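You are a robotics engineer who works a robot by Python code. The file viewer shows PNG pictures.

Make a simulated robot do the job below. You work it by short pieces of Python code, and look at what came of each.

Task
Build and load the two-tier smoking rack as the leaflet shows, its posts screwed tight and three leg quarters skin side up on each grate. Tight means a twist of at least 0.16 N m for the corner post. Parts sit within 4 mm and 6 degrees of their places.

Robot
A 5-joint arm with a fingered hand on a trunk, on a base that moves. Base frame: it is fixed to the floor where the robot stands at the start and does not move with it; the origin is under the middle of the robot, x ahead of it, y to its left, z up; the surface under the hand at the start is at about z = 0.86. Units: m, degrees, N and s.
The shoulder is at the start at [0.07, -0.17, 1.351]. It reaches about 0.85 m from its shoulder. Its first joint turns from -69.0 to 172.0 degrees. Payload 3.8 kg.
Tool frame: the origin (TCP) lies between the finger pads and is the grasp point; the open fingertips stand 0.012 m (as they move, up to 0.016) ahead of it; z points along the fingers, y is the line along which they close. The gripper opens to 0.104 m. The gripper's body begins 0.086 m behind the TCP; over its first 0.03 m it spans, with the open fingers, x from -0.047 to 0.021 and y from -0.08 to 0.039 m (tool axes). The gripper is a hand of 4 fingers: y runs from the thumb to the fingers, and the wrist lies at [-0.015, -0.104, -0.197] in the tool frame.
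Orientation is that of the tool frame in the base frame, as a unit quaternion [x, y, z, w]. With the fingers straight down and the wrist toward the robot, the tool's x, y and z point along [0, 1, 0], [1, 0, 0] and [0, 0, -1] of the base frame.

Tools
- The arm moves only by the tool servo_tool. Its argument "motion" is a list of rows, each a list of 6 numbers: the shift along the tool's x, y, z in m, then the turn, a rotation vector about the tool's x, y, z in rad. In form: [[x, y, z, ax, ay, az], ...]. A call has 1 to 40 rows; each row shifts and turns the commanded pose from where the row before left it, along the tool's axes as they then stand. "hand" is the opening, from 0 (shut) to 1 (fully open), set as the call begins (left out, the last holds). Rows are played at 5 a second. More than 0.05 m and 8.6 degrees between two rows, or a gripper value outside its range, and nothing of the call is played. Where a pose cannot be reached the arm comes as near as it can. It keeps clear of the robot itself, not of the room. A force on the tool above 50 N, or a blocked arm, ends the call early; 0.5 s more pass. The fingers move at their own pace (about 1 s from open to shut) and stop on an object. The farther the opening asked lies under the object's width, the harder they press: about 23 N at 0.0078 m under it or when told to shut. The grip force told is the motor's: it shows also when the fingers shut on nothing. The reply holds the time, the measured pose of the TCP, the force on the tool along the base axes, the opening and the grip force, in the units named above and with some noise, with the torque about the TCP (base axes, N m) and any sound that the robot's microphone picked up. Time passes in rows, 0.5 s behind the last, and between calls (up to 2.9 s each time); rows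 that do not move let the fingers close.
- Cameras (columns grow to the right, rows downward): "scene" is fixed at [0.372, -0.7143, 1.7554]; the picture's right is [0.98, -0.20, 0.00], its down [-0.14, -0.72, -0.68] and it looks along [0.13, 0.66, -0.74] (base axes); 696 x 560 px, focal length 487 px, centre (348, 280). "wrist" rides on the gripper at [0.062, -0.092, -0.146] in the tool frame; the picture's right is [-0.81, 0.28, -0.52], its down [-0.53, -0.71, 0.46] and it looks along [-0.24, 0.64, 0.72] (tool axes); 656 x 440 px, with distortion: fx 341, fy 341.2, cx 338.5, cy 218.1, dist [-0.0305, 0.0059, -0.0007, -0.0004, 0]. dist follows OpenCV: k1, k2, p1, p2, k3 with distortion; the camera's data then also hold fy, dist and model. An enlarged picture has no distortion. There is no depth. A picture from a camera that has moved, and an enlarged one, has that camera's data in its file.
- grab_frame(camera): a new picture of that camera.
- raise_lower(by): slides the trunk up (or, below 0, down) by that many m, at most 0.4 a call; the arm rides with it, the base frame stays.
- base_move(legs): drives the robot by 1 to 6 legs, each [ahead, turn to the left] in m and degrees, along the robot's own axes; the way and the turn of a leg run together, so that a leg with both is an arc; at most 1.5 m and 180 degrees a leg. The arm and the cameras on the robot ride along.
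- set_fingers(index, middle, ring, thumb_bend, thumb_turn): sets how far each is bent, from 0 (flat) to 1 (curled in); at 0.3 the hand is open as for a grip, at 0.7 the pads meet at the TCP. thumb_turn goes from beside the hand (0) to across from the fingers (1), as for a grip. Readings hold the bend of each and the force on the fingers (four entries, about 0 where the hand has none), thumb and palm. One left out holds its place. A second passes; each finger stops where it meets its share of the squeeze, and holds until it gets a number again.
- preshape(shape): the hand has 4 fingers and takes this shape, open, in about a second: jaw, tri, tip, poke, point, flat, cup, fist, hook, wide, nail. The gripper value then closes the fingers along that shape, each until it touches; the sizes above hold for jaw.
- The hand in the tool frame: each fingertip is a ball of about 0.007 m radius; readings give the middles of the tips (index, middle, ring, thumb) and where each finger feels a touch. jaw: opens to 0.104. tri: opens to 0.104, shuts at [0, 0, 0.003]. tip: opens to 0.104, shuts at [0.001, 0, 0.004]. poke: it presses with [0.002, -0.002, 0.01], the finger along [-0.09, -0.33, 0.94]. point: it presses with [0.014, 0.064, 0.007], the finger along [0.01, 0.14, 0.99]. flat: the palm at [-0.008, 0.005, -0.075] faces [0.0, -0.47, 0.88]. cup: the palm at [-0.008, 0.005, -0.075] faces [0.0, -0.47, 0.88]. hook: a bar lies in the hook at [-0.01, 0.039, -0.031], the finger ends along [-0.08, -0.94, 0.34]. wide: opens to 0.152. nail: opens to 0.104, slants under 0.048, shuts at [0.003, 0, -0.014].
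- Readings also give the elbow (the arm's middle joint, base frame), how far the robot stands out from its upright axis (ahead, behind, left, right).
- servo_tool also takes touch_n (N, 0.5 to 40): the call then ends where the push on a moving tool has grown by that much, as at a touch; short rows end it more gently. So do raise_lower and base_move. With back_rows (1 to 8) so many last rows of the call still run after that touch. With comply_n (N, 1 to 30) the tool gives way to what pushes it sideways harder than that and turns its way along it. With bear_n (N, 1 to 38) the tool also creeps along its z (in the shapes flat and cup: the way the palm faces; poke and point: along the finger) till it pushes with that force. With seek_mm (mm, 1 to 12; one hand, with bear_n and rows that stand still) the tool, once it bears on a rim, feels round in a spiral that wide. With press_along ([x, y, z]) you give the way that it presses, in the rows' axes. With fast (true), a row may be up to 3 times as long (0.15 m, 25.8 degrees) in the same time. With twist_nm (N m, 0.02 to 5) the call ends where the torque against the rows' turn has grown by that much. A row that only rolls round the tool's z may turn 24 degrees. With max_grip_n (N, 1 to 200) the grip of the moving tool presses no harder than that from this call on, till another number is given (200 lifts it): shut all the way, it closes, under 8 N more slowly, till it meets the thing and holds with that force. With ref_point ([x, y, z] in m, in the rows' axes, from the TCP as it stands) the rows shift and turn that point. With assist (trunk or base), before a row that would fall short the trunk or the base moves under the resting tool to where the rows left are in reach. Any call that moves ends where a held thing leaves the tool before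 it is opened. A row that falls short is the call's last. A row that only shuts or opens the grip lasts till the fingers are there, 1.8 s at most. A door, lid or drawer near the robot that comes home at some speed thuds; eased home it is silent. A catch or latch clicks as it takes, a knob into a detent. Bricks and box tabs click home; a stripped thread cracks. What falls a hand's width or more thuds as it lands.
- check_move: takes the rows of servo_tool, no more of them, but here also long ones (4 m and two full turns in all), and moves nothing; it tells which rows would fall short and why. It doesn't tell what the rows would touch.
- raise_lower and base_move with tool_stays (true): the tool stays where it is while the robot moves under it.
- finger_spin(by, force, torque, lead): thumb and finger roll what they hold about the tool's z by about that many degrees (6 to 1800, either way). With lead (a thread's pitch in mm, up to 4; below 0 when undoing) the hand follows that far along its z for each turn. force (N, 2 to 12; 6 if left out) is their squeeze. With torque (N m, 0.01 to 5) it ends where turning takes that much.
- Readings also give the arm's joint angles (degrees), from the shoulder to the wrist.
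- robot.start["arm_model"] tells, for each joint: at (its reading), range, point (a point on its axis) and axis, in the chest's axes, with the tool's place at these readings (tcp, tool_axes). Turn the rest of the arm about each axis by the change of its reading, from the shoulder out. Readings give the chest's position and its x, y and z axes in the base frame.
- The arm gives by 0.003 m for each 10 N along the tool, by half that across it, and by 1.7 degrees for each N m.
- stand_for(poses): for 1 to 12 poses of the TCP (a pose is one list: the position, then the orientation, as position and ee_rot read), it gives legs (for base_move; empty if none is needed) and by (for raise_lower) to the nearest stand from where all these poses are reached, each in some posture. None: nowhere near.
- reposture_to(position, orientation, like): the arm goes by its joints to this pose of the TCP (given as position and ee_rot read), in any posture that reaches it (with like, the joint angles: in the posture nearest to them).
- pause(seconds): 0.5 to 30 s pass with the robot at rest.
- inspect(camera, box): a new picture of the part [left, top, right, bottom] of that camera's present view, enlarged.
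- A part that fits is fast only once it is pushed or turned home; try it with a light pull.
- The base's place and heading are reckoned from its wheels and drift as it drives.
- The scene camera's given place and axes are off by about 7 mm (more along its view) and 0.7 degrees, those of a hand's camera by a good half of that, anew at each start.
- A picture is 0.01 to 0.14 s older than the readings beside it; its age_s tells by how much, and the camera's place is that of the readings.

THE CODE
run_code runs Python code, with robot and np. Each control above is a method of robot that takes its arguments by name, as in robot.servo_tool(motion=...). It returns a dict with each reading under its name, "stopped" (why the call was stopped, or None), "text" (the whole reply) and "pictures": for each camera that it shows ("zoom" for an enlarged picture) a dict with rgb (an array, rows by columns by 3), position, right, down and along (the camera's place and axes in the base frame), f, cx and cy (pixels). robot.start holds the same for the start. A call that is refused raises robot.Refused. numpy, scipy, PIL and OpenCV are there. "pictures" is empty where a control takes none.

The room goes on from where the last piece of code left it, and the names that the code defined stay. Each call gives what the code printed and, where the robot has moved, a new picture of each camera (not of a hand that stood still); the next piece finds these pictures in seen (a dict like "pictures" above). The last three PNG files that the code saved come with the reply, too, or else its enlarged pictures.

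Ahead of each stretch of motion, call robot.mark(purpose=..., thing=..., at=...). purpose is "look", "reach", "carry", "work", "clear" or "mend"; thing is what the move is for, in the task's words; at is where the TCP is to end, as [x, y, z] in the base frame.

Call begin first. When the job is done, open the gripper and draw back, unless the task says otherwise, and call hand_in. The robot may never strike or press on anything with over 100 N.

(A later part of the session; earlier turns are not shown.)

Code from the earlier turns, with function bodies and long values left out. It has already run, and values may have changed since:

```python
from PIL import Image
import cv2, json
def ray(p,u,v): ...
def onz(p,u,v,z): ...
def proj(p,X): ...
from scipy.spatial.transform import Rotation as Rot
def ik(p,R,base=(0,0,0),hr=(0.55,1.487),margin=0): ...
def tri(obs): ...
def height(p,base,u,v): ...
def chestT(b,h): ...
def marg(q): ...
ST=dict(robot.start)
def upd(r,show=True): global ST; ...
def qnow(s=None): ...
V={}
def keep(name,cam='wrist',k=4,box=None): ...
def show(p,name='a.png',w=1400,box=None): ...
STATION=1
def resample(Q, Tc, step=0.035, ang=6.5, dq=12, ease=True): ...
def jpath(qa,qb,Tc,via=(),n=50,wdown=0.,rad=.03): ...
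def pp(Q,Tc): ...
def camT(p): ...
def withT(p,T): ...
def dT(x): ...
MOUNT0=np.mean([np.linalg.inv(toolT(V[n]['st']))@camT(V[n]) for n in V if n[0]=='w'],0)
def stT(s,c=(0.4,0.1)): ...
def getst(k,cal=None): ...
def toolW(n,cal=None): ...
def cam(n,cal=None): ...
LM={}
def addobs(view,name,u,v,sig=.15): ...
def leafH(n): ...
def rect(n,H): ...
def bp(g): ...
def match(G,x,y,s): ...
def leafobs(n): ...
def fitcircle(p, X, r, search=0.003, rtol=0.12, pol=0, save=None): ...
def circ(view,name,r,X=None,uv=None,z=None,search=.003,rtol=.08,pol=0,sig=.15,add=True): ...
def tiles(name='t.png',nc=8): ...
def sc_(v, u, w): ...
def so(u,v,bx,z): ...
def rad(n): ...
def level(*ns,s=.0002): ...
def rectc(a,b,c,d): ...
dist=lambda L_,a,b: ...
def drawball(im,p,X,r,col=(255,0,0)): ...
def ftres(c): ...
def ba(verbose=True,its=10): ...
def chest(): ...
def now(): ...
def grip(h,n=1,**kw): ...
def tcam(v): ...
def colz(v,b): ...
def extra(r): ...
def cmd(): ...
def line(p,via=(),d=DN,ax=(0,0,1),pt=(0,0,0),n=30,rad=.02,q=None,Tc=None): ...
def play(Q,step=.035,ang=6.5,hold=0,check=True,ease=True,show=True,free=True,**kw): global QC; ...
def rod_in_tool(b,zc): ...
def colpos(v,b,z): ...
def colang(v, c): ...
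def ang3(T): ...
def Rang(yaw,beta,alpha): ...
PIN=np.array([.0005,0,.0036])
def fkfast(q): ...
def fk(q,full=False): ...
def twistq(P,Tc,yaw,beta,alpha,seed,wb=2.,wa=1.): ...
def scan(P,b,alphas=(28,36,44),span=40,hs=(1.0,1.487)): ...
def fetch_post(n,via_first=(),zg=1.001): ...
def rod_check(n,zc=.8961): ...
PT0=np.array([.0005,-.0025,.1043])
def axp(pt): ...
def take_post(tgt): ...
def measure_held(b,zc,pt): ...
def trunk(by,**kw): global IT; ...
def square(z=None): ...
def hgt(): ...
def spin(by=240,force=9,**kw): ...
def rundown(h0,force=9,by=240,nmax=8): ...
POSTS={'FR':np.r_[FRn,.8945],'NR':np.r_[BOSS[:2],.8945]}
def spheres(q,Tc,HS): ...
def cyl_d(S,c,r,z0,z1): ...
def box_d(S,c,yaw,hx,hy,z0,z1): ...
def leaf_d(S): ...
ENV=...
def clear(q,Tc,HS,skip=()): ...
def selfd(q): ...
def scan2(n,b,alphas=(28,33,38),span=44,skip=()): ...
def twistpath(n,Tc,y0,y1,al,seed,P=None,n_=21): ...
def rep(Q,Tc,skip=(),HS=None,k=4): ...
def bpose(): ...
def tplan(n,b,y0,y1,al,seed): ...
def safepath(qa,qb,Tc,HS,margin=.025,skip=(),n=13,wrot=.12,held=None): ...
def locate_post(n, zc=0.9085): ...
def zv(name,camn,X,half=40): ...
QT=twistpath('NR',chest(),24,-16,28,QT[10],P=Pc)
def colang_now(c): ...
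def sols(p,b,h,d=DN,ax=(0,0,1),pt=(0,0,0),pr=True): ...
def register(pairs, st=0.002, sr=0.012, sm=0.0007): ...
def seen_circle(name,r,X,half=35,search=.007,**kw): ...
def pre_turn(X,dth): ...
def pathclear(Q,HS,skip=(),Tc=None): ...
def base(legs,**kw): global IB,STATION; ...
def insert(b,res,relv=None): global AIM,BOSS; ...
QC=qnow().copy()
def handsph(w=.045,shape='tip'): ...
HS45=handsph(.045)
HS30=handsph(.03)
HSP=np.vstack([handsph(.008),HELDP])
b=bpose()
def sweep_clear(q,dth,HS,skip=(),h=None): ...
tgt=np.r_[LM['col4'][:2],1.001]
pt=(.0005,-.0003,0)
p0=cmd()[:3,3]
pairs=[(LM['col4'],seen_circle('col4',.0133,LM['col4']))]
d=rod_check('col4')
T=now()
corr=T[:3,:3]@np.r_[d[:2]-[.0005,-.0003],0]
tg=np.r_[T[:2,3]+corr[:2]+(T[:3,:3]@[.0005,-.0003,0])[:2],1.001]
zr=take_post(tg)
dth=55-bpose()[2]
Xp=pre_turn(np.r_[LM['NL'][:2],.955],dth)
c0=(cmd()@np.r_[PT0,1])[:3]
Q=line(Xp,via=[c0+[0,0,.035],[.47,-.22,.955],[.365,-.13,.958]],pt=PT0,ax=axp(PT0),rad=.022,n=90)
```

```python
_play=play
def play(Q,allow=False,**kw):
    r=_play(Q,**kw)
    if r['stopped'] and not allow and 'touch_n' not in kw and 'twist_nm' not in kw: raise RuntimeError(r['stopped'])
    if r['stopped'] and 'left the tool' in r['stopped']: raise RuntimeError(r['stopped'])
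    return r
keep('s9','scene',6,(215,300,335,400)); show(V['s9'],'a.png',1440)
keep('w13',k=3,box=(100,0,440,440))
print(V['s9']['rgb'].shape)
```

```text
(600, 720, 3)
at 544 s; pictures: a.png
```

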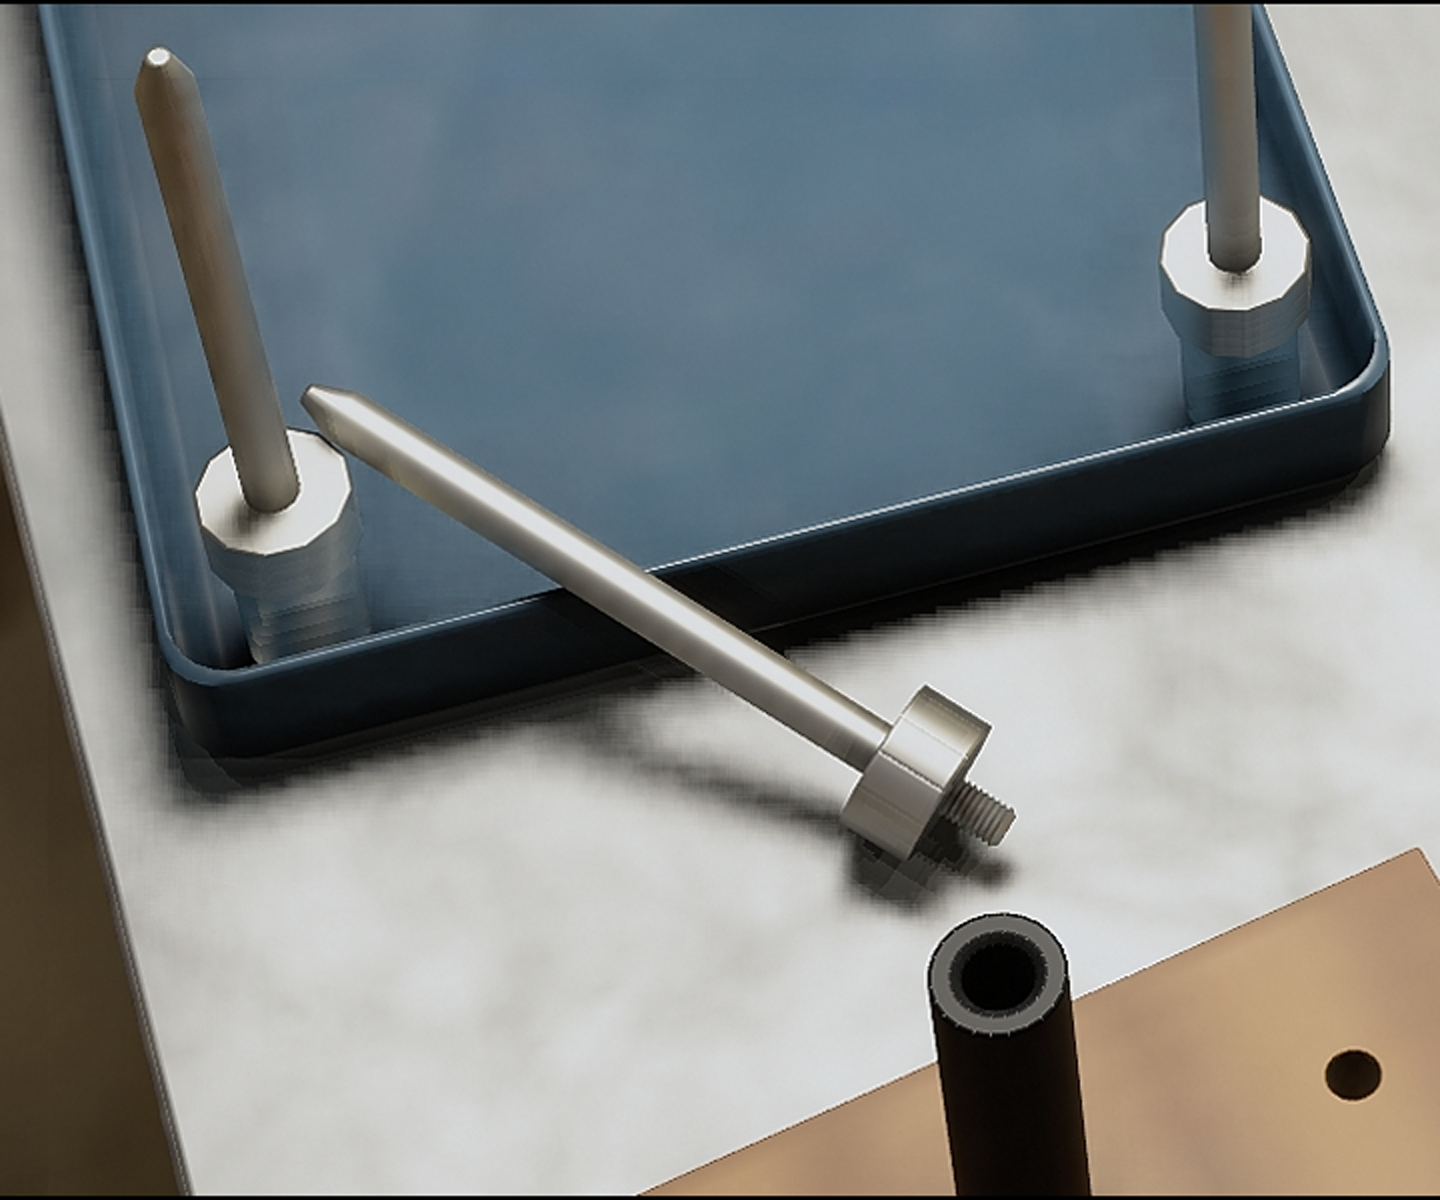

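```python
def cropshow(v,X,half,name,w=600):
    p=cam(v); u=proj(p,X)[0]; b=[int(u[0]-half),int(u[1]-half),int(u[0]+half),int(u[1]+half)]; b=[max(0,b[0]),max(0,b[1]),b[2],b[3]]
    im=p['rgb'][b[1]:b[3],b[0]:b[2]]; s=w/(2*half); out=np.zeros((w,w,3),np.uint8); r=cv2.resize(im,None,fx=s,fy=s,interpolation=cv2.INTER_CUBIC)[:w,:w]; out[:r.shape[0],:r.shape[1]]=r
    return out,(b[0],b[1],s)
# overlay of trial heights on the lower grate's foot and on the tray corner
def marks(v,pts,half,X,w=500):
    im,(x0,y0,s)=cropshow(v,X,half,None,w)
    for k,P in pts:
        u=(proj(cam(v),P)[0]-[x0,y0]+.5)*s-.5; cv2.circle(im,(int(u[0]),int(u[1])),2,(255,0,0),-1); cv2.putText(im,k,(int(u[0])+4,int(u[1])),0,.35,(0,255,0))
    return im
F0=np.array([.5455,.018,.87])
ims=[marks(v,[],h,F0) for v,h in(('s0',70),('w2',90),('w6',120))]
Image.fromarray(np.hstack(ims)).save('a.png'); print([cropshow(v,F0,h,None,500)[1] for v,h in(('s0',70),('w2',90),('w6',120))])
```

```text
[(1025, 1093, 3.5714285714285716), (85, 231, 2.7777777777777777), (133, 87, 2.0833333333333335)]
at 544 s; pictures: a.png
```

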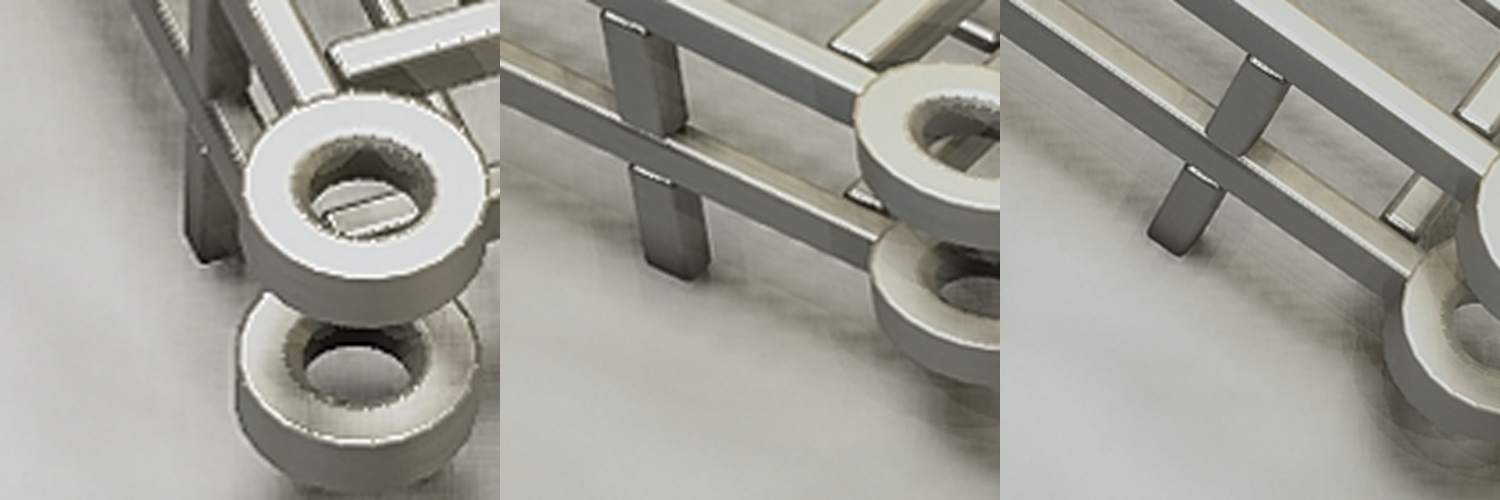

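```python
print('foot',tri([(cam('s0'),1025+202/3.571,1093+262/3.571),(cam('w2'),85+184/2.778,231+280/2.778),(cam('w6'),133+181/2.083,87+256/2.083)]))
print('lower eyelet',height(cam('s0'),LM['g4'],1025+355/3.571,1093+371/3.571))
print('rim',tri([(cam('s9'),1378/2,345/2),(cam('w4'),178*1.5,572*1.5),(cam('w2'),207*1.5,376*1.5)]))
p=cam('s9')
for zc in(.872,.874,.876):
    Cc=onz(p,917/2,773/2,zc); d=ray(p,308/2,393/2); o=p['position']; bq=d@(o-Cc); cq=(o-Cc)@(o-Cc)-.128**2; 
    for sg in(-1,1):
        tp=o+d*(-bq+sg*np.sqrt(bq*bq-cq)); print(zc,Cc,tp,'slope',np.degrees(np.arcsin((tp-Cc)[2]/.128)))
for z in(.884,.888,.892): print(onz(p,610/2,580/2,z))
```

```text
foot (array([0.5415, 0.0248, 0.8615]), [0.00029405867414858877, 0.0007591573466592846, 0.0009760911833014684])
lower eyelet (np.float64(-0.031299999999999883), np.float64(0.06414967189897675))
rim (array([ 0.4697, -0.0947,  0.8957]), [0.0020773922460993566, 0.0005834280436451829, 0.0018272495084277402])
0.872 [ 0.3775 -0.1525  0.872 ] [ 0.2843 -0.1052  0.9459] slope 35.265374456015195
0.872 [ 0.3775 -0.1525  0.872 ] [ 0.2805 -0.0788  0.911 ] slope 17.762496768816504
0.874 [ 0.3775 -0.1538  0.874 ] [ 0.2847 -0.1076  0.949 ] slope 35.880950546241294
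0.874 [ 0.3775 -0.1538  0.874 ] [ 0.2805 -0.0792  0.9117] slope 17.118487351854323
0.876 [ 0.3775 -0.1551  0.876 ] [ 0.285  -0.1099  0.9521] slope 36.45648113204087
0.876 [ 0.3775 -0.1551  0.876 ] [ 0.2806 -0.0798  0.9124] slope 16.514325298631604
[ 0.3284 -0.1098  0.884 ]
[ 0.3286 -0.1126  0.888 ]
[ 0.3288 -0.1154  0.892 ]
at 544 s; pictures: none, as the robot has not moved
```

```python
ZT=.861
ENV['tray']=lambda S:box_d(S,np.mean([LM[n] for n in POSTS],0),6.9,.11,.232,ZT,.889)
FC=np.array([.3775,-.1551,.876]); FTp=np.array([.2806,-.0798,.9124]); FU=(FTp-FC)/np.linalg.norm(FTp-FC)
yawF=np.degrees(np.arctan2(FU[1],FU[0]))-90; alF=np.degrees(np.arcsin(FU[2])); print(yawF,alF)
b=bpose(); Pg=FC+.086*FU; HT=handsph(.025)
for th in(55,48,42,36,30):
    for beta in(0,):
        R=Rang(yawF,0,alF)@Rot.from_euler('x',beta,degrees=True).as_matrix()
        for h,q,m in ik(Pg-R@PIN,R,(b[0],b[1],th),hr=(1.,1.6)): print(th,beta,round(h,3),q.round(0),round(m),clear(q,chestT((b[0],b[1],th),h),HT))
print('upright at NL')
for th in(55,45):
  for yaw in range(-60,60,10):
    R=Rang(yaw,0,90)
    for h,q,m in ik(np.r_[LM['NL'][:2],.992]-R@PIN,R,(b[0],b[1],th),hr=(1.,1.6)): print(th,yaw,round(h,3),q.round(0),round(m),clear(q,chestT((b[0],b[1],th),h),HT,('pNL',)))
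```

```text
52.14958572111499 16.521150662645148
55 0 1.457 [-58.  59.  87.  16.  71.] 8 (0.004, 'tray')
48 0 1.422 [-59.  69.  96.  11.  75.] 7 (0.004, 'tray')
42 0 1.39 [-59.  78. 103.   7.  79.] 7 (0.004, 'tray')
36 0 1.355 [-57.  87. 108.   5.  83.] 9 (0.004, 'tray')
30 0 1.317 [-55.  97. 113.   3.  89.] 11 (0.004, 'tray')
upright at NL
55 0 1.361 [-22.  -5. 106.   6.  85.] 18 (0.0534, 'tray')
45 -10 1.497 [ -9. -13.  62.  37.  77.] 10 (0.0544, 'tray')
at 544 s; pictures: none, as the robot has not moved
```

```python
ENV['fallen']=lambda S:np.min([np.linalg.norm(S[:,:3]-(FC+s*FU),axis=1)-S[:,3]-(.015 if s<.01 else .005) for s in np.linspace(0,.128,9)],axis=0)
POSTS['FR'][:2]=[.4478,-.0760]
ENVNL=ENV.pop('pNL')
def go_collar(n,y0,y1,al,seed,lift=.0,hand=.45,margin=.03):
    global QT
    b=bpose(); hT,QT=tplan(n,b,y0,y1,al,np.array(seed,float)); Tc=chest(); print('h',hT); rep(QT,chestT(b,hT),skip=('tray',),k=5)
    Qa=line(cmd()[:3,3]+[0,0,lift],d=cmd()[:3,2]) if lift else np.array([QC])
    Q=np.vstack([Qa,safepath(Qa[-1],QT[0],Tc,HS45,margin=margin)[1:]])
    print('descent',min(clear(QT[0],chestT(b,h),HS45,('tray',)) for h in np.linspace(Tc[2,3],hT,8)))
    return Q,hT
Q,hT=go_collar('FR',-58,-90,28,[-24,46,108,-96,154]); pp(resample(Q,chest(),.04,7.5),chest())
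```

```text
h 1.3867599077405337
   [-37.  54. 110. -79. 154.] [ 0.446 -0.077  0.905] [-58.   -0.3  27.1] 18 (0.0165, 'pFR')
   [-32.  50. 109. -86. 154.] [ 0.446 -0.077  0.905] [-66.   -0.1  27.7] 18 (0.0165, 'pFR')
   [-27.  46. 107. -93. 156.] [ 0.446 -0.077  0.905] [-74.  -0.  28.] 16 (0.0165, 'pFR')
   [-22.  44. 105. -99. 158.] [ 0.446 -0.076  0.905] [-82.    0.1  28.3] 14 (0.0165, 'pFR')
   [ -18.   41.  102. -105.  160.] [ 0.446 -0.076  0.905] [-90.    0.2  28.7] 10 (0.0165, 'pFR')
   path clearance (0.0066, 'pFR') margin 16
descent (0.0165, 'pFR')
[ -1.  -6. 116. -78. -10.] [0.225 0.319 1.049] [ 0.01  0.02 -1.  ] 63 [0.03 0.   1.15]
[ -2.  -4. 118. -78.  -5.] [0.227 0.306 1.047] [-0.01  0.02 -1.  ] 59 [ 0.03 -0.01  1.15]
[ -5.  -1. 120. -78.   3.] [0.232 0.284 1.043] [-0.04  0.04 -1.  ] 52 [ 0.03 -0.03  1.14]
[ -8.   2. 122. -78.  12.] [0.238 0.261 1.041] [-0.07  0.06 -1.  ] 46 [ 0.04 -0.06  1.14]
[-10.   6. 124. -78.  22.] [0.247 0.238 1.038] [-0.1   0.08 -0.99] 39 [ 0.05 -0.08  1.15]
[-13.  10. 125. -78.  32.] [0.258 0.216 1.035] [-0.11  0.11 -0.99] 32 [ 0.06 -0.11  1.15]
[-15.  15. 126. -78.  42.] [0.271 0.193 1.032] [-0.12  0.13 -0.99] 25 [ 0.08 -0.13  1.16]
[-17.  19. 126. -79.  52.] [0.284 0.17  1.029] [-0.12  0.15 -0.98] 18 [ 0.09 -0.16  1.17]
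[-19.  23. 126. -79.  61.] [0.294 0.149 1.026] [-0.12  0.17 -0.98] 11 [ 0.11 -0.18  1.18]
[-21.  26. 126. -80.  71.] [0.302 0.127 1.023] [-0.11  0.19 -0.98] 4 [ 0.12 -0.19  1.19]
[-23.  29. 127. -82.  80.] [0.306 0.106 1.019] [-0.1   0.21 -0.97] -3 [ 0.12 -0.21  1.2 ]
[-26.  32. 127. -83.  89.] [0.309 0.086 1.016] [-0.09  0.23 -0.97] -10 [ 0.13 -0.22  1.21]
[-28.  34. 127. -85.  97.] [0.309 0.066 1.013] [-0.07  0.24 -0.97] -17 [ 0.13 -0.24  1.22]
[-31.  35. 128. -87. 106.] [0.31  0.045 1.01 ] [-0.05  0.26 -0.97] -25 [ 0.13 -0.25  1.23]
[-33.  37. 127. -88. 114.] [0.312 0.024 1.007] [-0.01  0.27 -0.96] -32 [ 0.14 -0.26  1.24]
[-35.  39. 127. -88. 123.] [0.318 0.003 1.003] [ 0.04  0.27 -0.96] -39 [ 0.14 -0.27  1.25]
[-37.  42. 125. -88. 132.] [ 0.333 -0.019  0.999] [ 0.11  0.27 -0.96] -45 [ 0.15 -0.27  1.26]
[-37.  45. 121. -86. 140.] [ 0.361 -0.04   0.996] [ 0.2   0.26 -0.95] -51 [ 0.17 -0.28  1.28]
[-37.  49. 116. -83. 147.] [ 0.395 -0.057  0.996] [ 0.28  0.25 -0.93] -54 [ 0.18 -0.28  1.29]
[-37.  52. 112. -81. 152.] [ 0.43  -0.071  1.   ] [ 0.35  0.25 -0.9 ] -57 [ 0.2  -0.28  1.3 ]
[-37.  54. 110. -79. 154.] [ 0.446 -0.077  1.003] [ 0.38  0.24 -0.89] -58 [ 0.21 -0.28  1.31]
at 544 s; pictures: none, as the robot has not moved
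```

```python
def go_collar(n,y0,y1,al,seed,lift=.0,margin=.03):
    global QT
    b=bpose(); hT,QT=tplan(n,b,y0,y1,al,np.array(seed,float)); Tc=chest(); print('h',hT); rep(QT,chestT(b,hT),skip=('tray',),k=10)
    Qa=line(cmd()[:3,3]+[0,0,lift],d=cmd()[:3,2]) if lift else np.array([QC])
    T=Tc@fk(QT[0]); P=(T@np.r_[PIN,1])[:3]; y,be,a=ang3(T); hd=np.array([-np.sin(np.radians(y)),np.cos(np.radians(y)),0]); Qe=[QT[0]]
    if P[2]<1.06:
        for s in np.linspace(0,1,8)[1:]: Qe.append(twistq(P-hd*.045*s+[0,0,.01*s],Tc,y,be,a,Qe[-1]))
    Qe=np.array(Qe[::-1]); Q=np.vstack([Qa,safepath(Qa[-1],Qe[0],Tc,HS45,margin=margin,n=17)[1:],Qe[1:]])
    print('entry',pathclear(Qe,HS45),'descent',min(clear(QT[0],chestT(b,h),HS45,('tray',)) for h in np.linspace(Tc[2,3],hT,8)))
    return Q,hT
def descend_collar(n,y0,y1,al):
    global QT
    Xc=locate_post(n); Xc[2]=.902; dz=.9025-(cmd()@np.r_[PIN,1])[2]; e=Xc-(cmd()@np.r_[PIN,1])[:3]; print('lateral',e[:2]); assert np.linalg.norm(e[:2])<.006
    trunk(dz); Xc=locate_post(n); Xc[2]=.902
    QT=twistpath(n,chest(),y0,y1,al,QT[10],P=Xc); print(Xc-(cmd()@np.r_[PIN,1])[:3],QC.round(1),QT[0].round(1)); return Xc
Q,hT=go_collar('FR',-58,-90,28,[-24,46,108,-96,154])
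assert pathclear(Q,HS45)[0]>.012
robot.mark(purpose='reach',thing='corner post',at=[*POSTS['FR'][:2],.905])
play(Q,step=.04,ang=7.5,hand=.45)
Pc=descend_collar('FR',-58,-90,28)
```

```text
h 1.3867599077405337
   [-37.  54. 110. -79. 154.] [ 0.446 -0.077  0.905] [-58.   -0.3  27.1] 18 (0.0165, 'pFR')
   [-27.  46. 107. -93. 156.] [ 0.446 -0.077  0.905] [-74.  -0.  28.] 16 (0.0165, 'pFR')
   [ -18.   41.  102. -105.  160.] [ 0.446 -0.076  0.905] [-90.    0.2  28.7] 10 (0.0165, 'pFR')
   path clearance (0.0276, 'pFR') margin 9
entry (0.0164, 'pFR') descent (0.0165, 'pFR')
t 548.7 stop None p [0.4468, -0.0912, 1.005] yaw -58.9 zax [ 0.394  0.235 -0.888] F [-0.2, -0.1, 0.4] Tq [0.02, 0.02, -0.01] w 0.0468 g 0.0 q [-37.4, 54.5, 0.0, 109.7, 0.0, -79.0, 154.4] chest [-0.1391, 0.0001, 1.4858]
   rows 19 now [ 0.4488 -0.0802  1.0055] err [-1.9 -4.2  2.   6.9 -4.6  5.7] []
collar in tool [-0.0441 -0.0049  0.0867] world [ 0.4469 -0.076   0.9083] was [ 0.4478 -0.076   0.8945]
lateral [-0.0019  0.0012]
t 550.4 stop None p [0.4467, -0.0893, 0.9073] yaw -58.9 zax [ 0.399  0.234 -0.887] F [-1.0, -0.4, 0.3] Tq [-0.01, 0.02, 0.01] w 0.0468 g 0.0 q [-37.4, 54.7, 0.0, 109.9, 0.0, -79.1, 154.5] chest [-0.1403, -0.0002, 1.3853]
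   trunk []
collar in tool [ 0.0004 -0.0044 -0.0005] world [ 0.4468 -0.0755  0.9082] was [ 0.4478 -0.076   0.8945]
[-0.0016  0.0019  0.0005] [-37.   53.9 109.7 -79.1 153.9] [-36.9  53.7 110.1 -79.5 153.8]
at 550 s; pictures: scene, wrist, t.png
```

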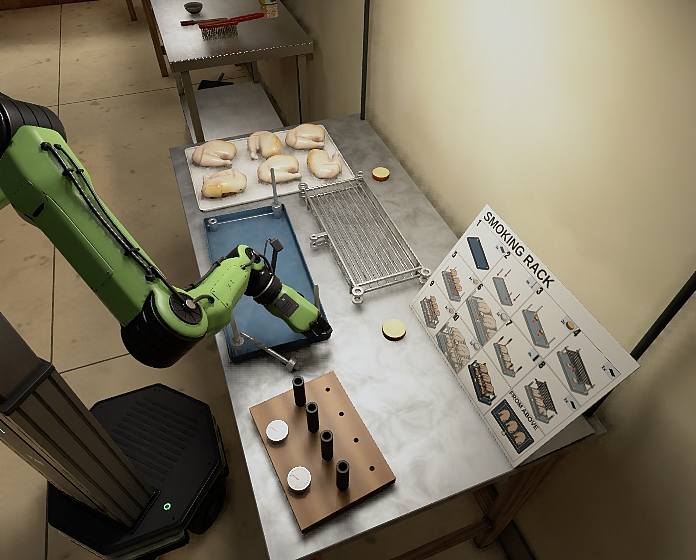

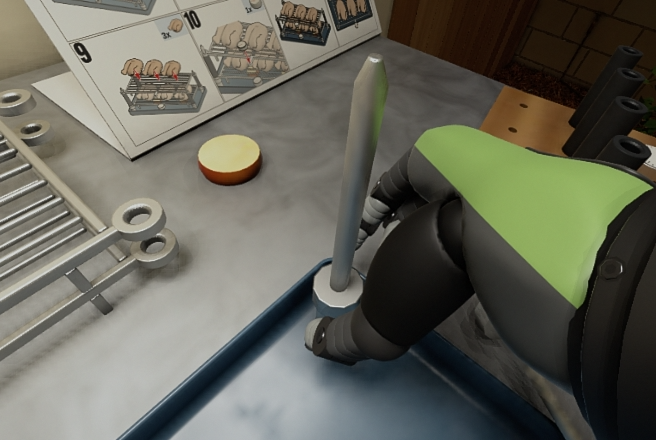

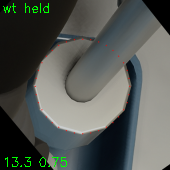

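```python
def twist(Pc,nm=.26):
    global QC
    robot.mark(purpose='work',thing='corner post',at=(chest()@fk(QT[0]))[:3,3].tolist())
    play(np.array([QC,QT[0]]),ease=False,hold=4,hand=0,max_grip_n=200,free=False); print(ST['finger forces'],ST['fingertips'])
    a0=colang_now(Pc)[0]; y0=ang3(now())[0]
    r=play(QT,ang=2.,ease=False,twist_nm=nm,free=False); print(ST['finger forces'],'hand turned',round(ang3(now())[0]-y0,1),'collar',a0,colang_now(Pc)[0])
    if r['stopped']: QC=qnow().copy()
    return r
QC=qnow().copy()
r=twist(Pc)
```

```text
t 552.5 stop None p [0.4442, -0.0877, 0.9044] yaw -59.0 zax [ 0.388  0.244 -0.889] F [-0.4, -1.0, -0.1] Tq [-0.02, -0.07, 0.0] w 0.0204 g 23.3 q [-37.2, 53.9, 0.0, 110.0, 0.0, -78.9, 154.2] chest [-0.1398, -0.0004, 1.3853]
   rows 5 now [ 0.4449 -0.077   0.9043] err [ 0.6 -0.3 -0.4 -5.1 -3.2  0.3] ['mean force: [0.19, -0.5, -0.16]', 'touch: [[0.0002, 0.0152, 0.0043], -, -, [0.0002, -0.0134, 0.003]]']
[22.2, 0.0, 0.0, 0.0, 21.9, 0.0] [[-0.0006, 0.018, 0.0034], [-0.008, -0.0034, -0.0538], [-0.0251, -0.0068, -0.0618], [-0.0001, -0.0173, 0.0023]]
t 557.6 stop None p [0.4416, -0.0846, 0.9044] yaw -90.8 zax [ 0.477 -0.009 -0.879] F [0.3, -2.3, 1.8] Tq [0.03, -0.01, 0.26] w 0.0205 g 22.7 q [-17.6, 41.3, 0.0, 102.2, 0.0, -105.0, 160.1] chest [-0.1399, -0.0013, 1.3857]
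   rows 17 now [ 0.4437 -0.0751  0.904 ] err [ 1.1  0.5 -0.4 -3.3  3.7  3.2] ['touch: [[-0.0006, 0.015, 0.0037], -, -, [-0.0012, -0.012, 0.0031]]']
[23.4, 0.0, 0.0, 0.0, 23.5, 0.0] hand turned -31.9 collar 1.0 15.0
at 558 s; pictures: scene, wrist, 516_zoom.png, 519_zoom.png
```

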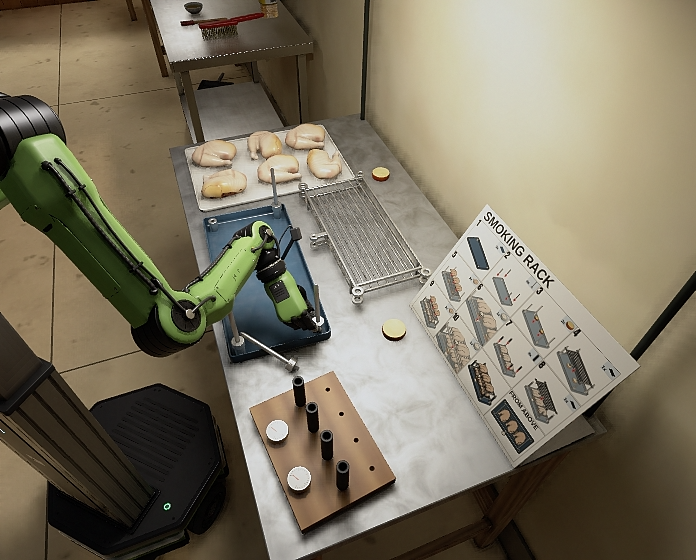

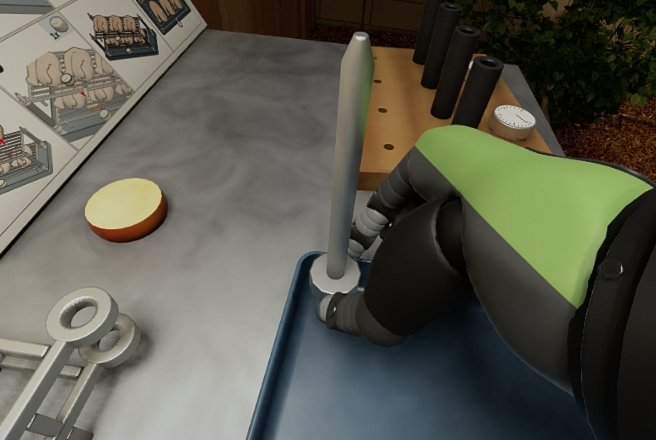

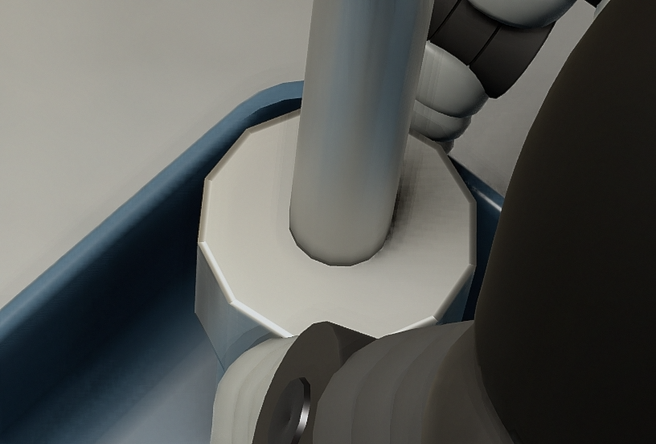

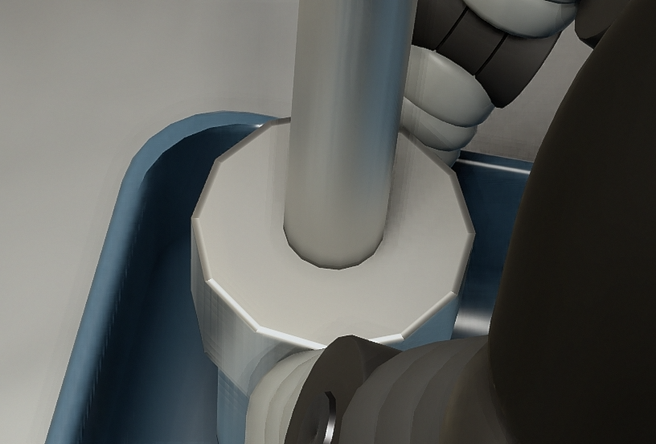

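```python
def leave_collar(h=1.486):
    robot.mark(purpose='clear',thing='corner post',at=(now()[:3,3]+[0,0,h-chest()[2,3]]).tolist())
    grip(.45,1); trunk(h-chest()[2,3]); Tc=chest()
    T=cmd(); P=(T@np.r_[PIN,1])[:3]; y,be,a=ang3(T); hd=np.array([-np.sin(np.radians(y)),np.cos(np.radians(y)),0]); Qe=[QC]
    if P[2]<1.06:
        for s in np.linspace(0,1,8)[1:]: Qe.append(twistq(P-hd*.04*s+[0,0,.015*s],Tc,y,be,a,Qe[-1]))
    return np.array(Qe)
Qe=leave_collar(); Tc=chest(); b=bpose()
R=Rang(yawF,0,alF); hG,qG,_=ik(Pg-R@PIN,R,b,hr=(1.,1.6))[0]; print(hG,qG)
qL=twistq(Pg+[0,0,.075],Tc,yawF+5,0,alF,qG); print(qL,ang3(Tc@fk(qL)),clear(qL,Tc,handsph(.104,'jaw')))
Q=np.vstack([Qe,safepath(Qe[-1],qL,Tc,HS45,margin=.03,n=17)[1:]]); pp(resample(Q,Tc,.04,7.5),Tc); print(pathclear(Q,HS45))
```

```text
t 559.0 stop None p [0.4427, -0.0854, 0.9044] yaw -91.1 zax [ 0.477 -0.01  -0.879] F [-0.3, 0.4, -0.6] Tq [0.01, -0.01, 0.0] w 0.0465 g 0.0 q [-17.3, 41.2, 0.0, 102.0, 0.0, -105.2, 160.2] chest [-0.1397, -0.0008, 1.3857]
    [0.0, 0.0, 0.0, 0.0, 0.0, 0.0] [[-0.0003, 0.031, 0.0036], [-0.0079, -0.0029, -0.0472], [-0.0243, -0.0071, -0.0554], [0.0, -0.031, 0.0028]] ['mean force: [-0.14, -0.99, 0.57]']
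t 560.7 stop None p [0.4426, -0.0845, 1.003] yaw -91.2 zax [ 0.475 -0.011 -0.88 ] F [-0.2, -0.4, 0.0] Tq [0.0, 0.0, -0.01] w 0.0463 g 0.1 q [-17.5, 41.1, 0.0, 101.9, 0.0, -105.0, 160.3] chest [-0.1398, -0.0002, 1.4876]
   trunk []
1.4566152290095469 [-58.2445  59.1004  87.4044  15.8413  70.8499]
[-61.6384  67.4502  81.8637  34.9992  82.1725] (np.float64(57.17396313373708), np.float64(-0.840685882336295), np.float64(29.698148377421326)) (0.0414, 'pFR')
   path clearance (0.0276, 'pNR') margin 4
[ -18.   41.  102. -105.  160.] [ 0.444 -0.076  1.007] [ 0.48 -0.   -0.88] -90 [ 0.19 -0.21  1.24]
[ -20.   41.  107. -108.  162.] [ 0.424 -0.076  1.015] [ 0.48 -0.   -0.88] -90 [ 0.19 -0.22  1.24]
[ -24.   42.  112. -108.  161.] [ 0.405 -0.077  1.018] [ 0.46  0.02 -0.89] -87 [ 0.18 -0.23  1.24]
[ -27.   43.  112. -102.  158.] [ 0.406 -0.079  1.008] [ 0.43  0.07 -0.9 ] -80 [ 0.18 -0.24  1.25]
[-30.  44. 112. -96. 154.] [ 0.406 -0.08   0.999] [ 0.39  0.12 -0.92] -73 [ 0.18 -0.26  1.26]
[-33.  46. 111. -90. 150.] [ 0.405 -0.082  0.991] [ 0.34  0.15 -0.93] -66 [ 0.18 -0.27  1.27]
[-36.  48. 111. -84. 147.] [ 0.403 -0.084  0.983] [ 0.29  0.19 -0.94] -59 [ 0.18 -0.28  1.29]
[-40.  50. 111. -77. 144.] [ 0.4   -0.086  0.975] [ 0.24  0.22 -0.95] -52 [ 0.18 -0.29  1.3 ]
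[-43.  52. 110. -70. 141.] [ 0.396 -0.088  0.968] [ 0.18  0.24 -0.95] -45 [ 0.19 -0.29  1.31]
[-46.  54. 109. -63. 139.] [ 0.391 -0.091  0.961] [ 0.12  0.27 -0.96] -38 [ 0.19 -0.3   1.33]
[-49.  56. 107. -55. 136.] [ 0.386 -0.094  0.954] [ 0.06  0.28 -0.96] -31 [ 0.2  -0.3   1.34]
[-52.  58. 106. -47. 134.] [ 0.379 -0.097  0.949] [-0.01  0.29 -0.96] -24 [ 0.2  -0.31  1.35]
[-55.  60. 104. -39. 131.] [ 0.373 -0.101  0.944] [-0.08  0.3  -0.95] -17 [ 0.21 -0.31  1.36]
[-57.  62. 102. -32. 128.] [ 0.366 -0.104  0.941] [-0.15  0.29 -0.94] -10 [ 0.22 -0.31  1.37]
[-58.  63.  99. -24. 124.] [ 0.36  -0.107  0.939] [-0.21  0.29 -0.94] -2 [ 0.22 -0.31  1.38]
[-60.  64.  97. -16. 120.] [ 0.355 -0.11   0.939] [-0.26  0.27 -0.93] 5 [ 0.23 -0.31  1.39]
[-61.  65.  94.  -9. 115.] [ 0.35  -0.112  0.94 ] [-0.31  0.26 -0.92] 12 [ 0.23 -0.31  1.39]
[-61.  66.  92.  -2. 110.] [ 0.345 -0.112  0.943] [-0.34  0.25 -0.91] 20 [ 0.23 -0.31  1.4 ]
[-62.  67.  90.   5. 105.] [ 0.34  -0.112  0.947] [-0.37  0.24 -0.9 ] 27 [ 0.23 -0.31  1.4 ]
[-62.  67.  88.  12. 100.] [ 0.334 -0.11   0.952] [-0.39  0.24 -0.89] 35 [ 0.24 -0.3   1.4 ]
[-62.  67.  86.  19.  95.] [ 0.329 -0.109  0.958] [-0.41  0.24 -0.88] 42 [ 0.24 -0.3   1.4 ]
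[-62.  67.  84.  25.  90.] [ 0.323 -0.107  0.966] [-0.42  0.24 -0.88] 48 [ 0.24 -0.3   1.4 ]
[-62.  67.  83.  32.  85.] [ 0.317 -0.106  0.974] [-0.42  0.25 -0.87] 54 [ 0.24 -0.3   1.4 ]
[-62.  67.  82.  35.  82.] [ 0.314 -0.106  0.978] [-0.42  0.26 -0.87] 57 [ 0.24 -0.3   1.4 ]
(0.0164, 'pFR')
at 561 s; pictures: scene, wrist
```

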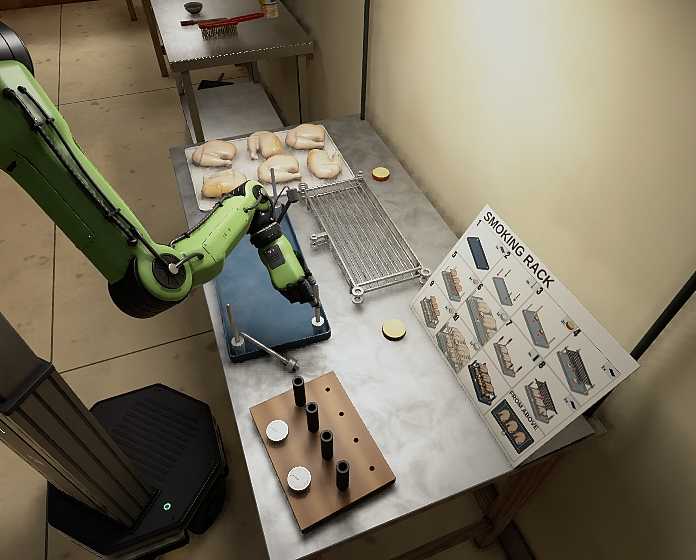

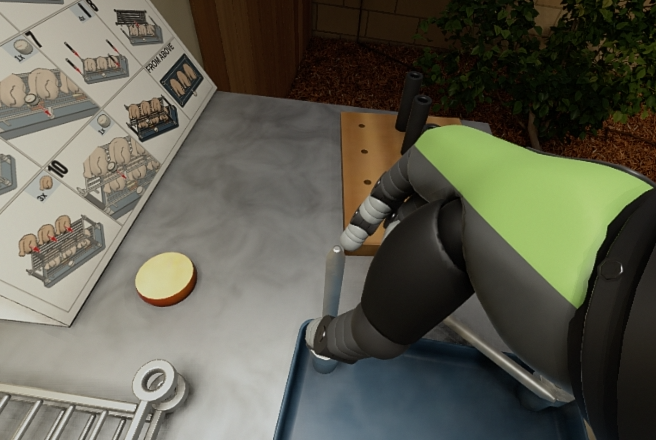

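```python
Q=np.vstack([Qe,safepath(Qe[-1],qG,Tc,HS45,margin=.03,n=17)[1:]]); print(pathclear(Q[8:],HS45),clear(qG,Tc,handsph(.104,'jaw')))
robot.mark(purpose='mend',thing='corner post',at=Pg.tolist())
play(Q,step=.04,ang=7.5)
r=upd(robot.preshape(shape='tri')); print(r['fingertips'])
keep('w14',k=4,box=(180,180,560,440)); show(V['w14'],'a.png',1400); print(V['w14']['rgb'].shape)
```

```text
path clearance (0.0251, 'pNR') margin 4
(0.0251, 'pNR') (0.0297, 'tray')
t 565.5 stop None p [0.3111, -0.1118, 0.9338] yaw 51.0 zax [-0.218  0.18  -0.959] F [-0.2, -0.3, -0.9] Tq [0.02, -0.01, -0.02] w 0.0463 g 0.1 q [-58.2, 58.8, 0.0, 87.7, 0.0, 15.5, 70.5] chest [-0.1403, -0.0002, 1.4879]
   rows 22 now [ 0.3119 -0.1044  0.9342] err [-1.8  0.3 -1.   1.6  1.5  0.3] []
t 566.4 stop None p [0.3114, -0.1118, 0.9338] yaw 51.0 zax [-0.218  0.178 -0.959] F [-0.2, 0.0, 0.6] Tq [0.02, 0.0, 0.0] w 0.0962 g 0.0 q [-58.2, 58.9, 0.0, 87.7, 0.0, 15.4, 70.7] chest [-0.1401, -0.0002, 1.4879]
[[0.0084, 0.0553, 0.004], [-0.0087, 0.0513, 0.0048], [-0.0243, -0.0071, -0.0554], [0.0003, -0.0589, 0.0017]]
(1136, 1616, 3)
at 572 s; pictures: scene, wrist, a.png
```

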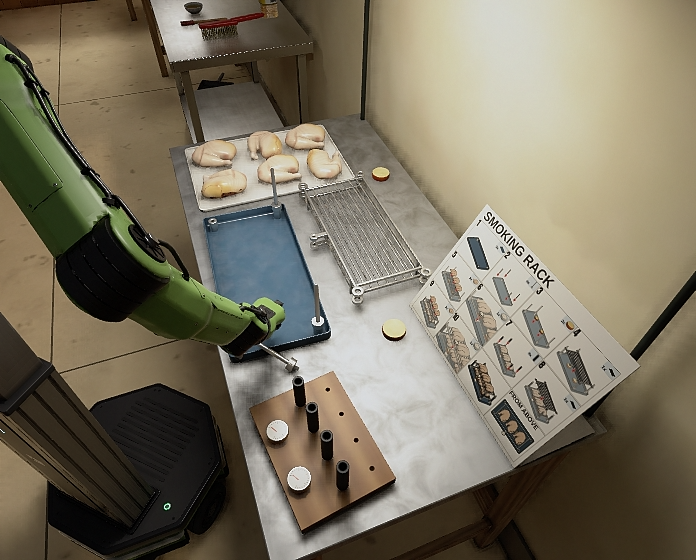

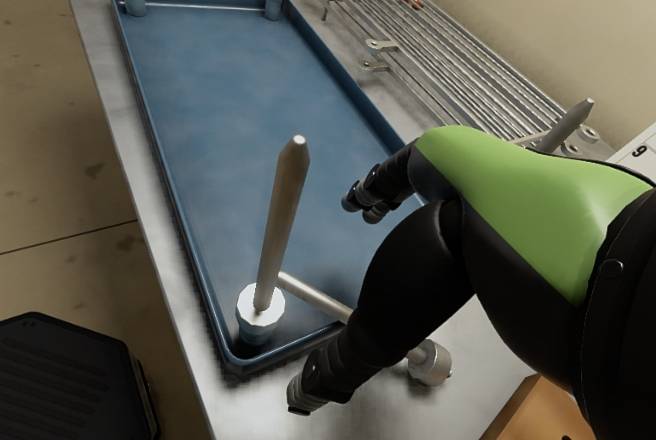

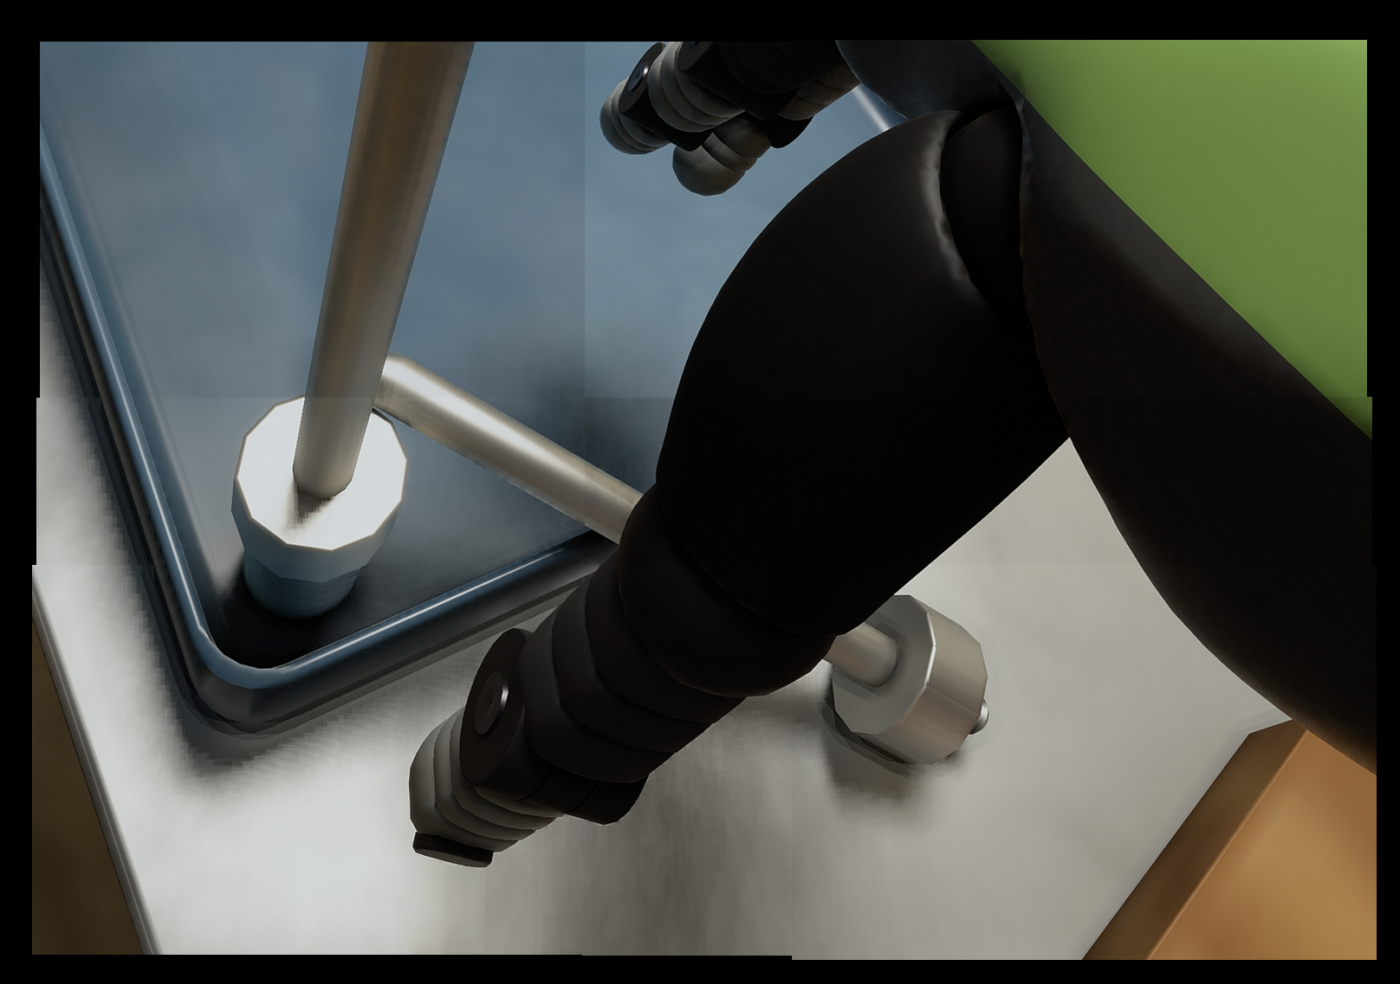

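```python
V['w14']=withT(V['w14'],np.linalg.inv(stT(getst(STATION)))@now()@MOUNT0)
c=circ('w14','NRc',.0133,X=np.r_[POSTS['NR'][:2],.9085],add=False,search=.005); print(c,POSTS['NR'])
register([(POSTS['NR'],c)])
s=1616/1400
def plane_n(p,a,b): n=np.cross(ray(p,*a),ray(p,*b)); return n/np.linalg.norm(n)
p1=cam('w14'); p2=cam('s9'); n1=plane_n(p1,(402*s,385*s),(878*s,657*s)); n2=plane_n(p2,(308/2,393/2),(876/2,748/2))
u=np.cross(n1,n2); print('angle between planes',np.degrees(np.arcsin(np.linalg.norm(u)))); u/=np.linalg.norm(u); u*=np.sign(u@FU); print(u,FU)
X=np.linalg.solve(np.array([n1,n2,FU]),[n1@p1['position'],n2@p2['position'],FU@Pg]); print(X,Pg)
im=p1['rgb'].copy()
for t in np.linspace(.007,.128,12): drawball(im,p1,FC+t*FU,.005)
show(im,'a.png',1200)
keep('s10','scene',6,(255,360,400,520)); print([ (n,(circ('s10',n,rad(n),add=False)-LM[n]).round(4)) for n in('d1','d2','sl1','sl2','sl3','sl4')]); tiles()
```

```text
[ 0.2734 -0.0977  0.9085] [ 0.2733 -0.0968  0.8945]
   registered [-0.25  0.17  0.09] res [array([ 0., -0.])] base [-0.1409 -0.0012 55.1293]
angle between planes 2.5538291622895417
[-0.7548  0.6003  0.2645] [-0.757   0.5883  0.2844]
[ 0.3114 -0.1121  0.9137] [ 0.3124 -0.1045  0.9005]
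[('d1', array([0.0001, 0.0001, 0.    ])), ('d2', array([0.0001, 0.    , 0.    ])), ('sl1', array([-0.0001,  0.    ,  0.    ])), ('sl2', array([ 0.0001, -0.0001,  0.    ])), ('sl3', array([ 0.0001, -0.0001,  0.    ])), ('sl4', array([-0.0001, -0.0005,  0.    ]))]
at 576 s; pictures: a.png, t.png
```

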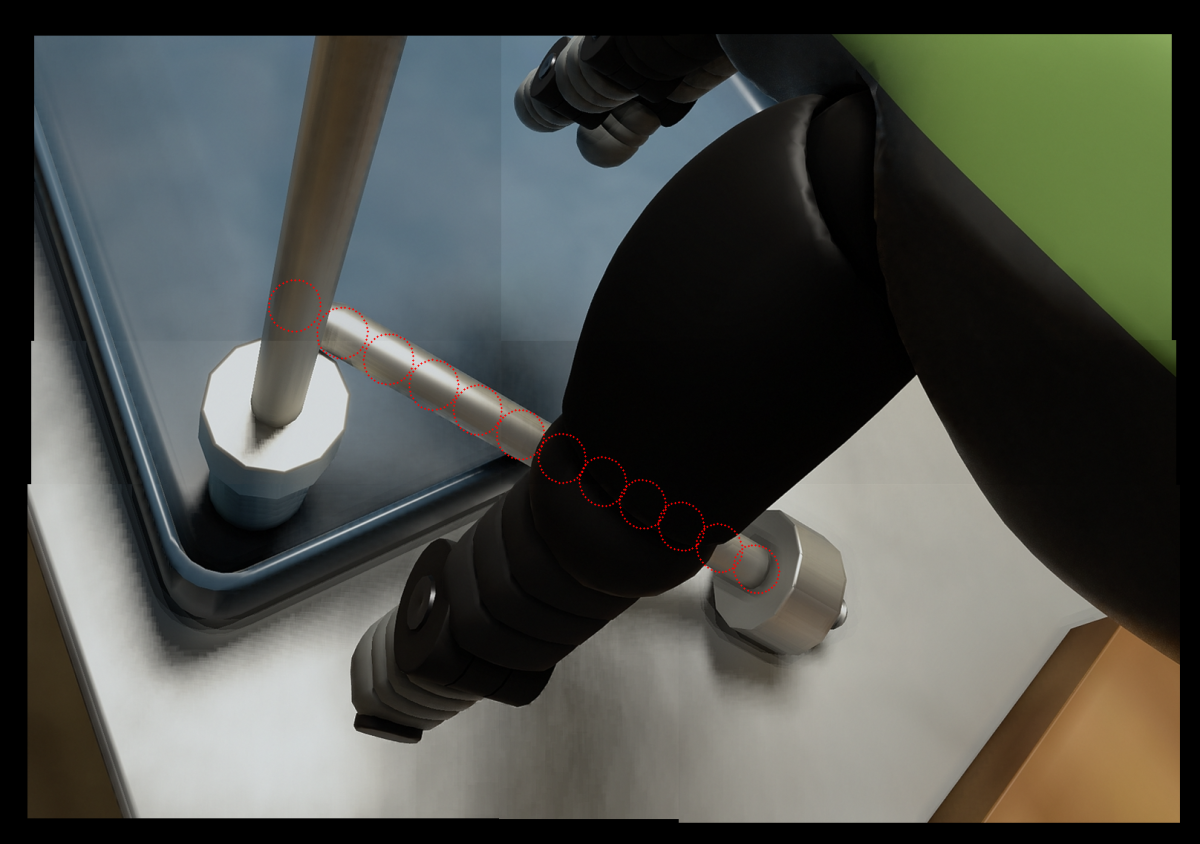

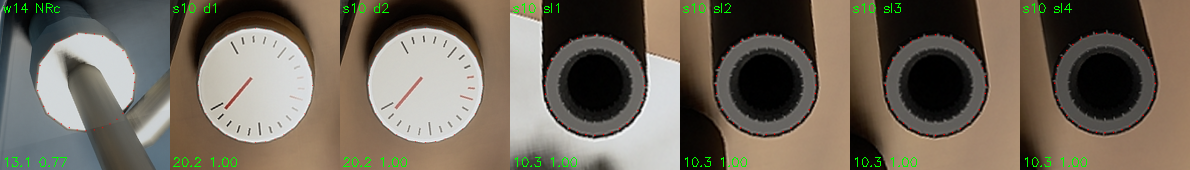

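```python
Pg=FC+.091*FU; PG=np.array([0,0,.0022]); b=bpose()
R=Rang(yawF,0,alF); hG,qG,_=ik(Pg-R@PG,R,b,hr=(1.,1.6))[0]; print(hG,qG,QC,qnow())
QC=qnow().copy()
robot.mark(purpose='mend',thing='corner post',at=Pg.tolist())
play(np.array([QC,qG]),ease=False,hold=2,hand=.25); print(ST['fingertips'])
e=Pg-(now()@np.r_[PG,1])[:3]; print(e)
trunk(e[2],touch_n=4); print(Pg-(now()@np.r_[PG,1])[:3])
zv('wt','wrist',now()[:3,3],70); show(V['wt'],'a.png',900)
```

```text
1.4575469275493975 [-58.3162  58.6499  88.2551  14.985   70.4698] [-58.2267  58.9802  87.5226  15.7048  70.7099] [-58.2  58.9  87.7  15.4  70.7]
t 578.0 stop None p [0.3078, -0.1108, 0.9331] yaw 51.1 zax [-0.223  0.176 -0.959] F [0.0, -1.0, 0.6] Tq [0.0, 0.0, 0.02] w 0.0334 g 0.0 q [-58.5, 58.7, 0.0, 88.3, 0.0, 15.0, 70.5] chest [-0.1401, -0.0001, 1.4879]
   rows 3 now [ 0.3081 -0.103   0.9342] err [-0.2  1.4 -0.1 -2.9 -0.5 -0. ] ['mean force: [-0.17, -0.1, 0.04]']
[[0.0092, 0.0246, 0.0039], [-0.0094, 0.0239, 0.0044], [-0.0243, -0.0071, -0.0554], [-0.0002, -0.0238, 0.0031]]
[ 0.001   0.001  -0.0302]
t 580.5 stop None p [0.3072, -0.1106, 0.9029] yaw 51.2 zax [-0.225  0.178 -0.958] F [-0.6, -0.4, -0.5] Tq [-0.01, -0.04, 0.01] w 0.0277 g 0.1 q [-58.5, 58.9, 0.0, 88.3, 0.0, 15.1, 70.6] chest [-0.1408, -0.0008, 1.4551]
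   trunk []
[0.0003 0.0005 0.0019]
at 580 s; pictures: scene, wrist, a.png
```

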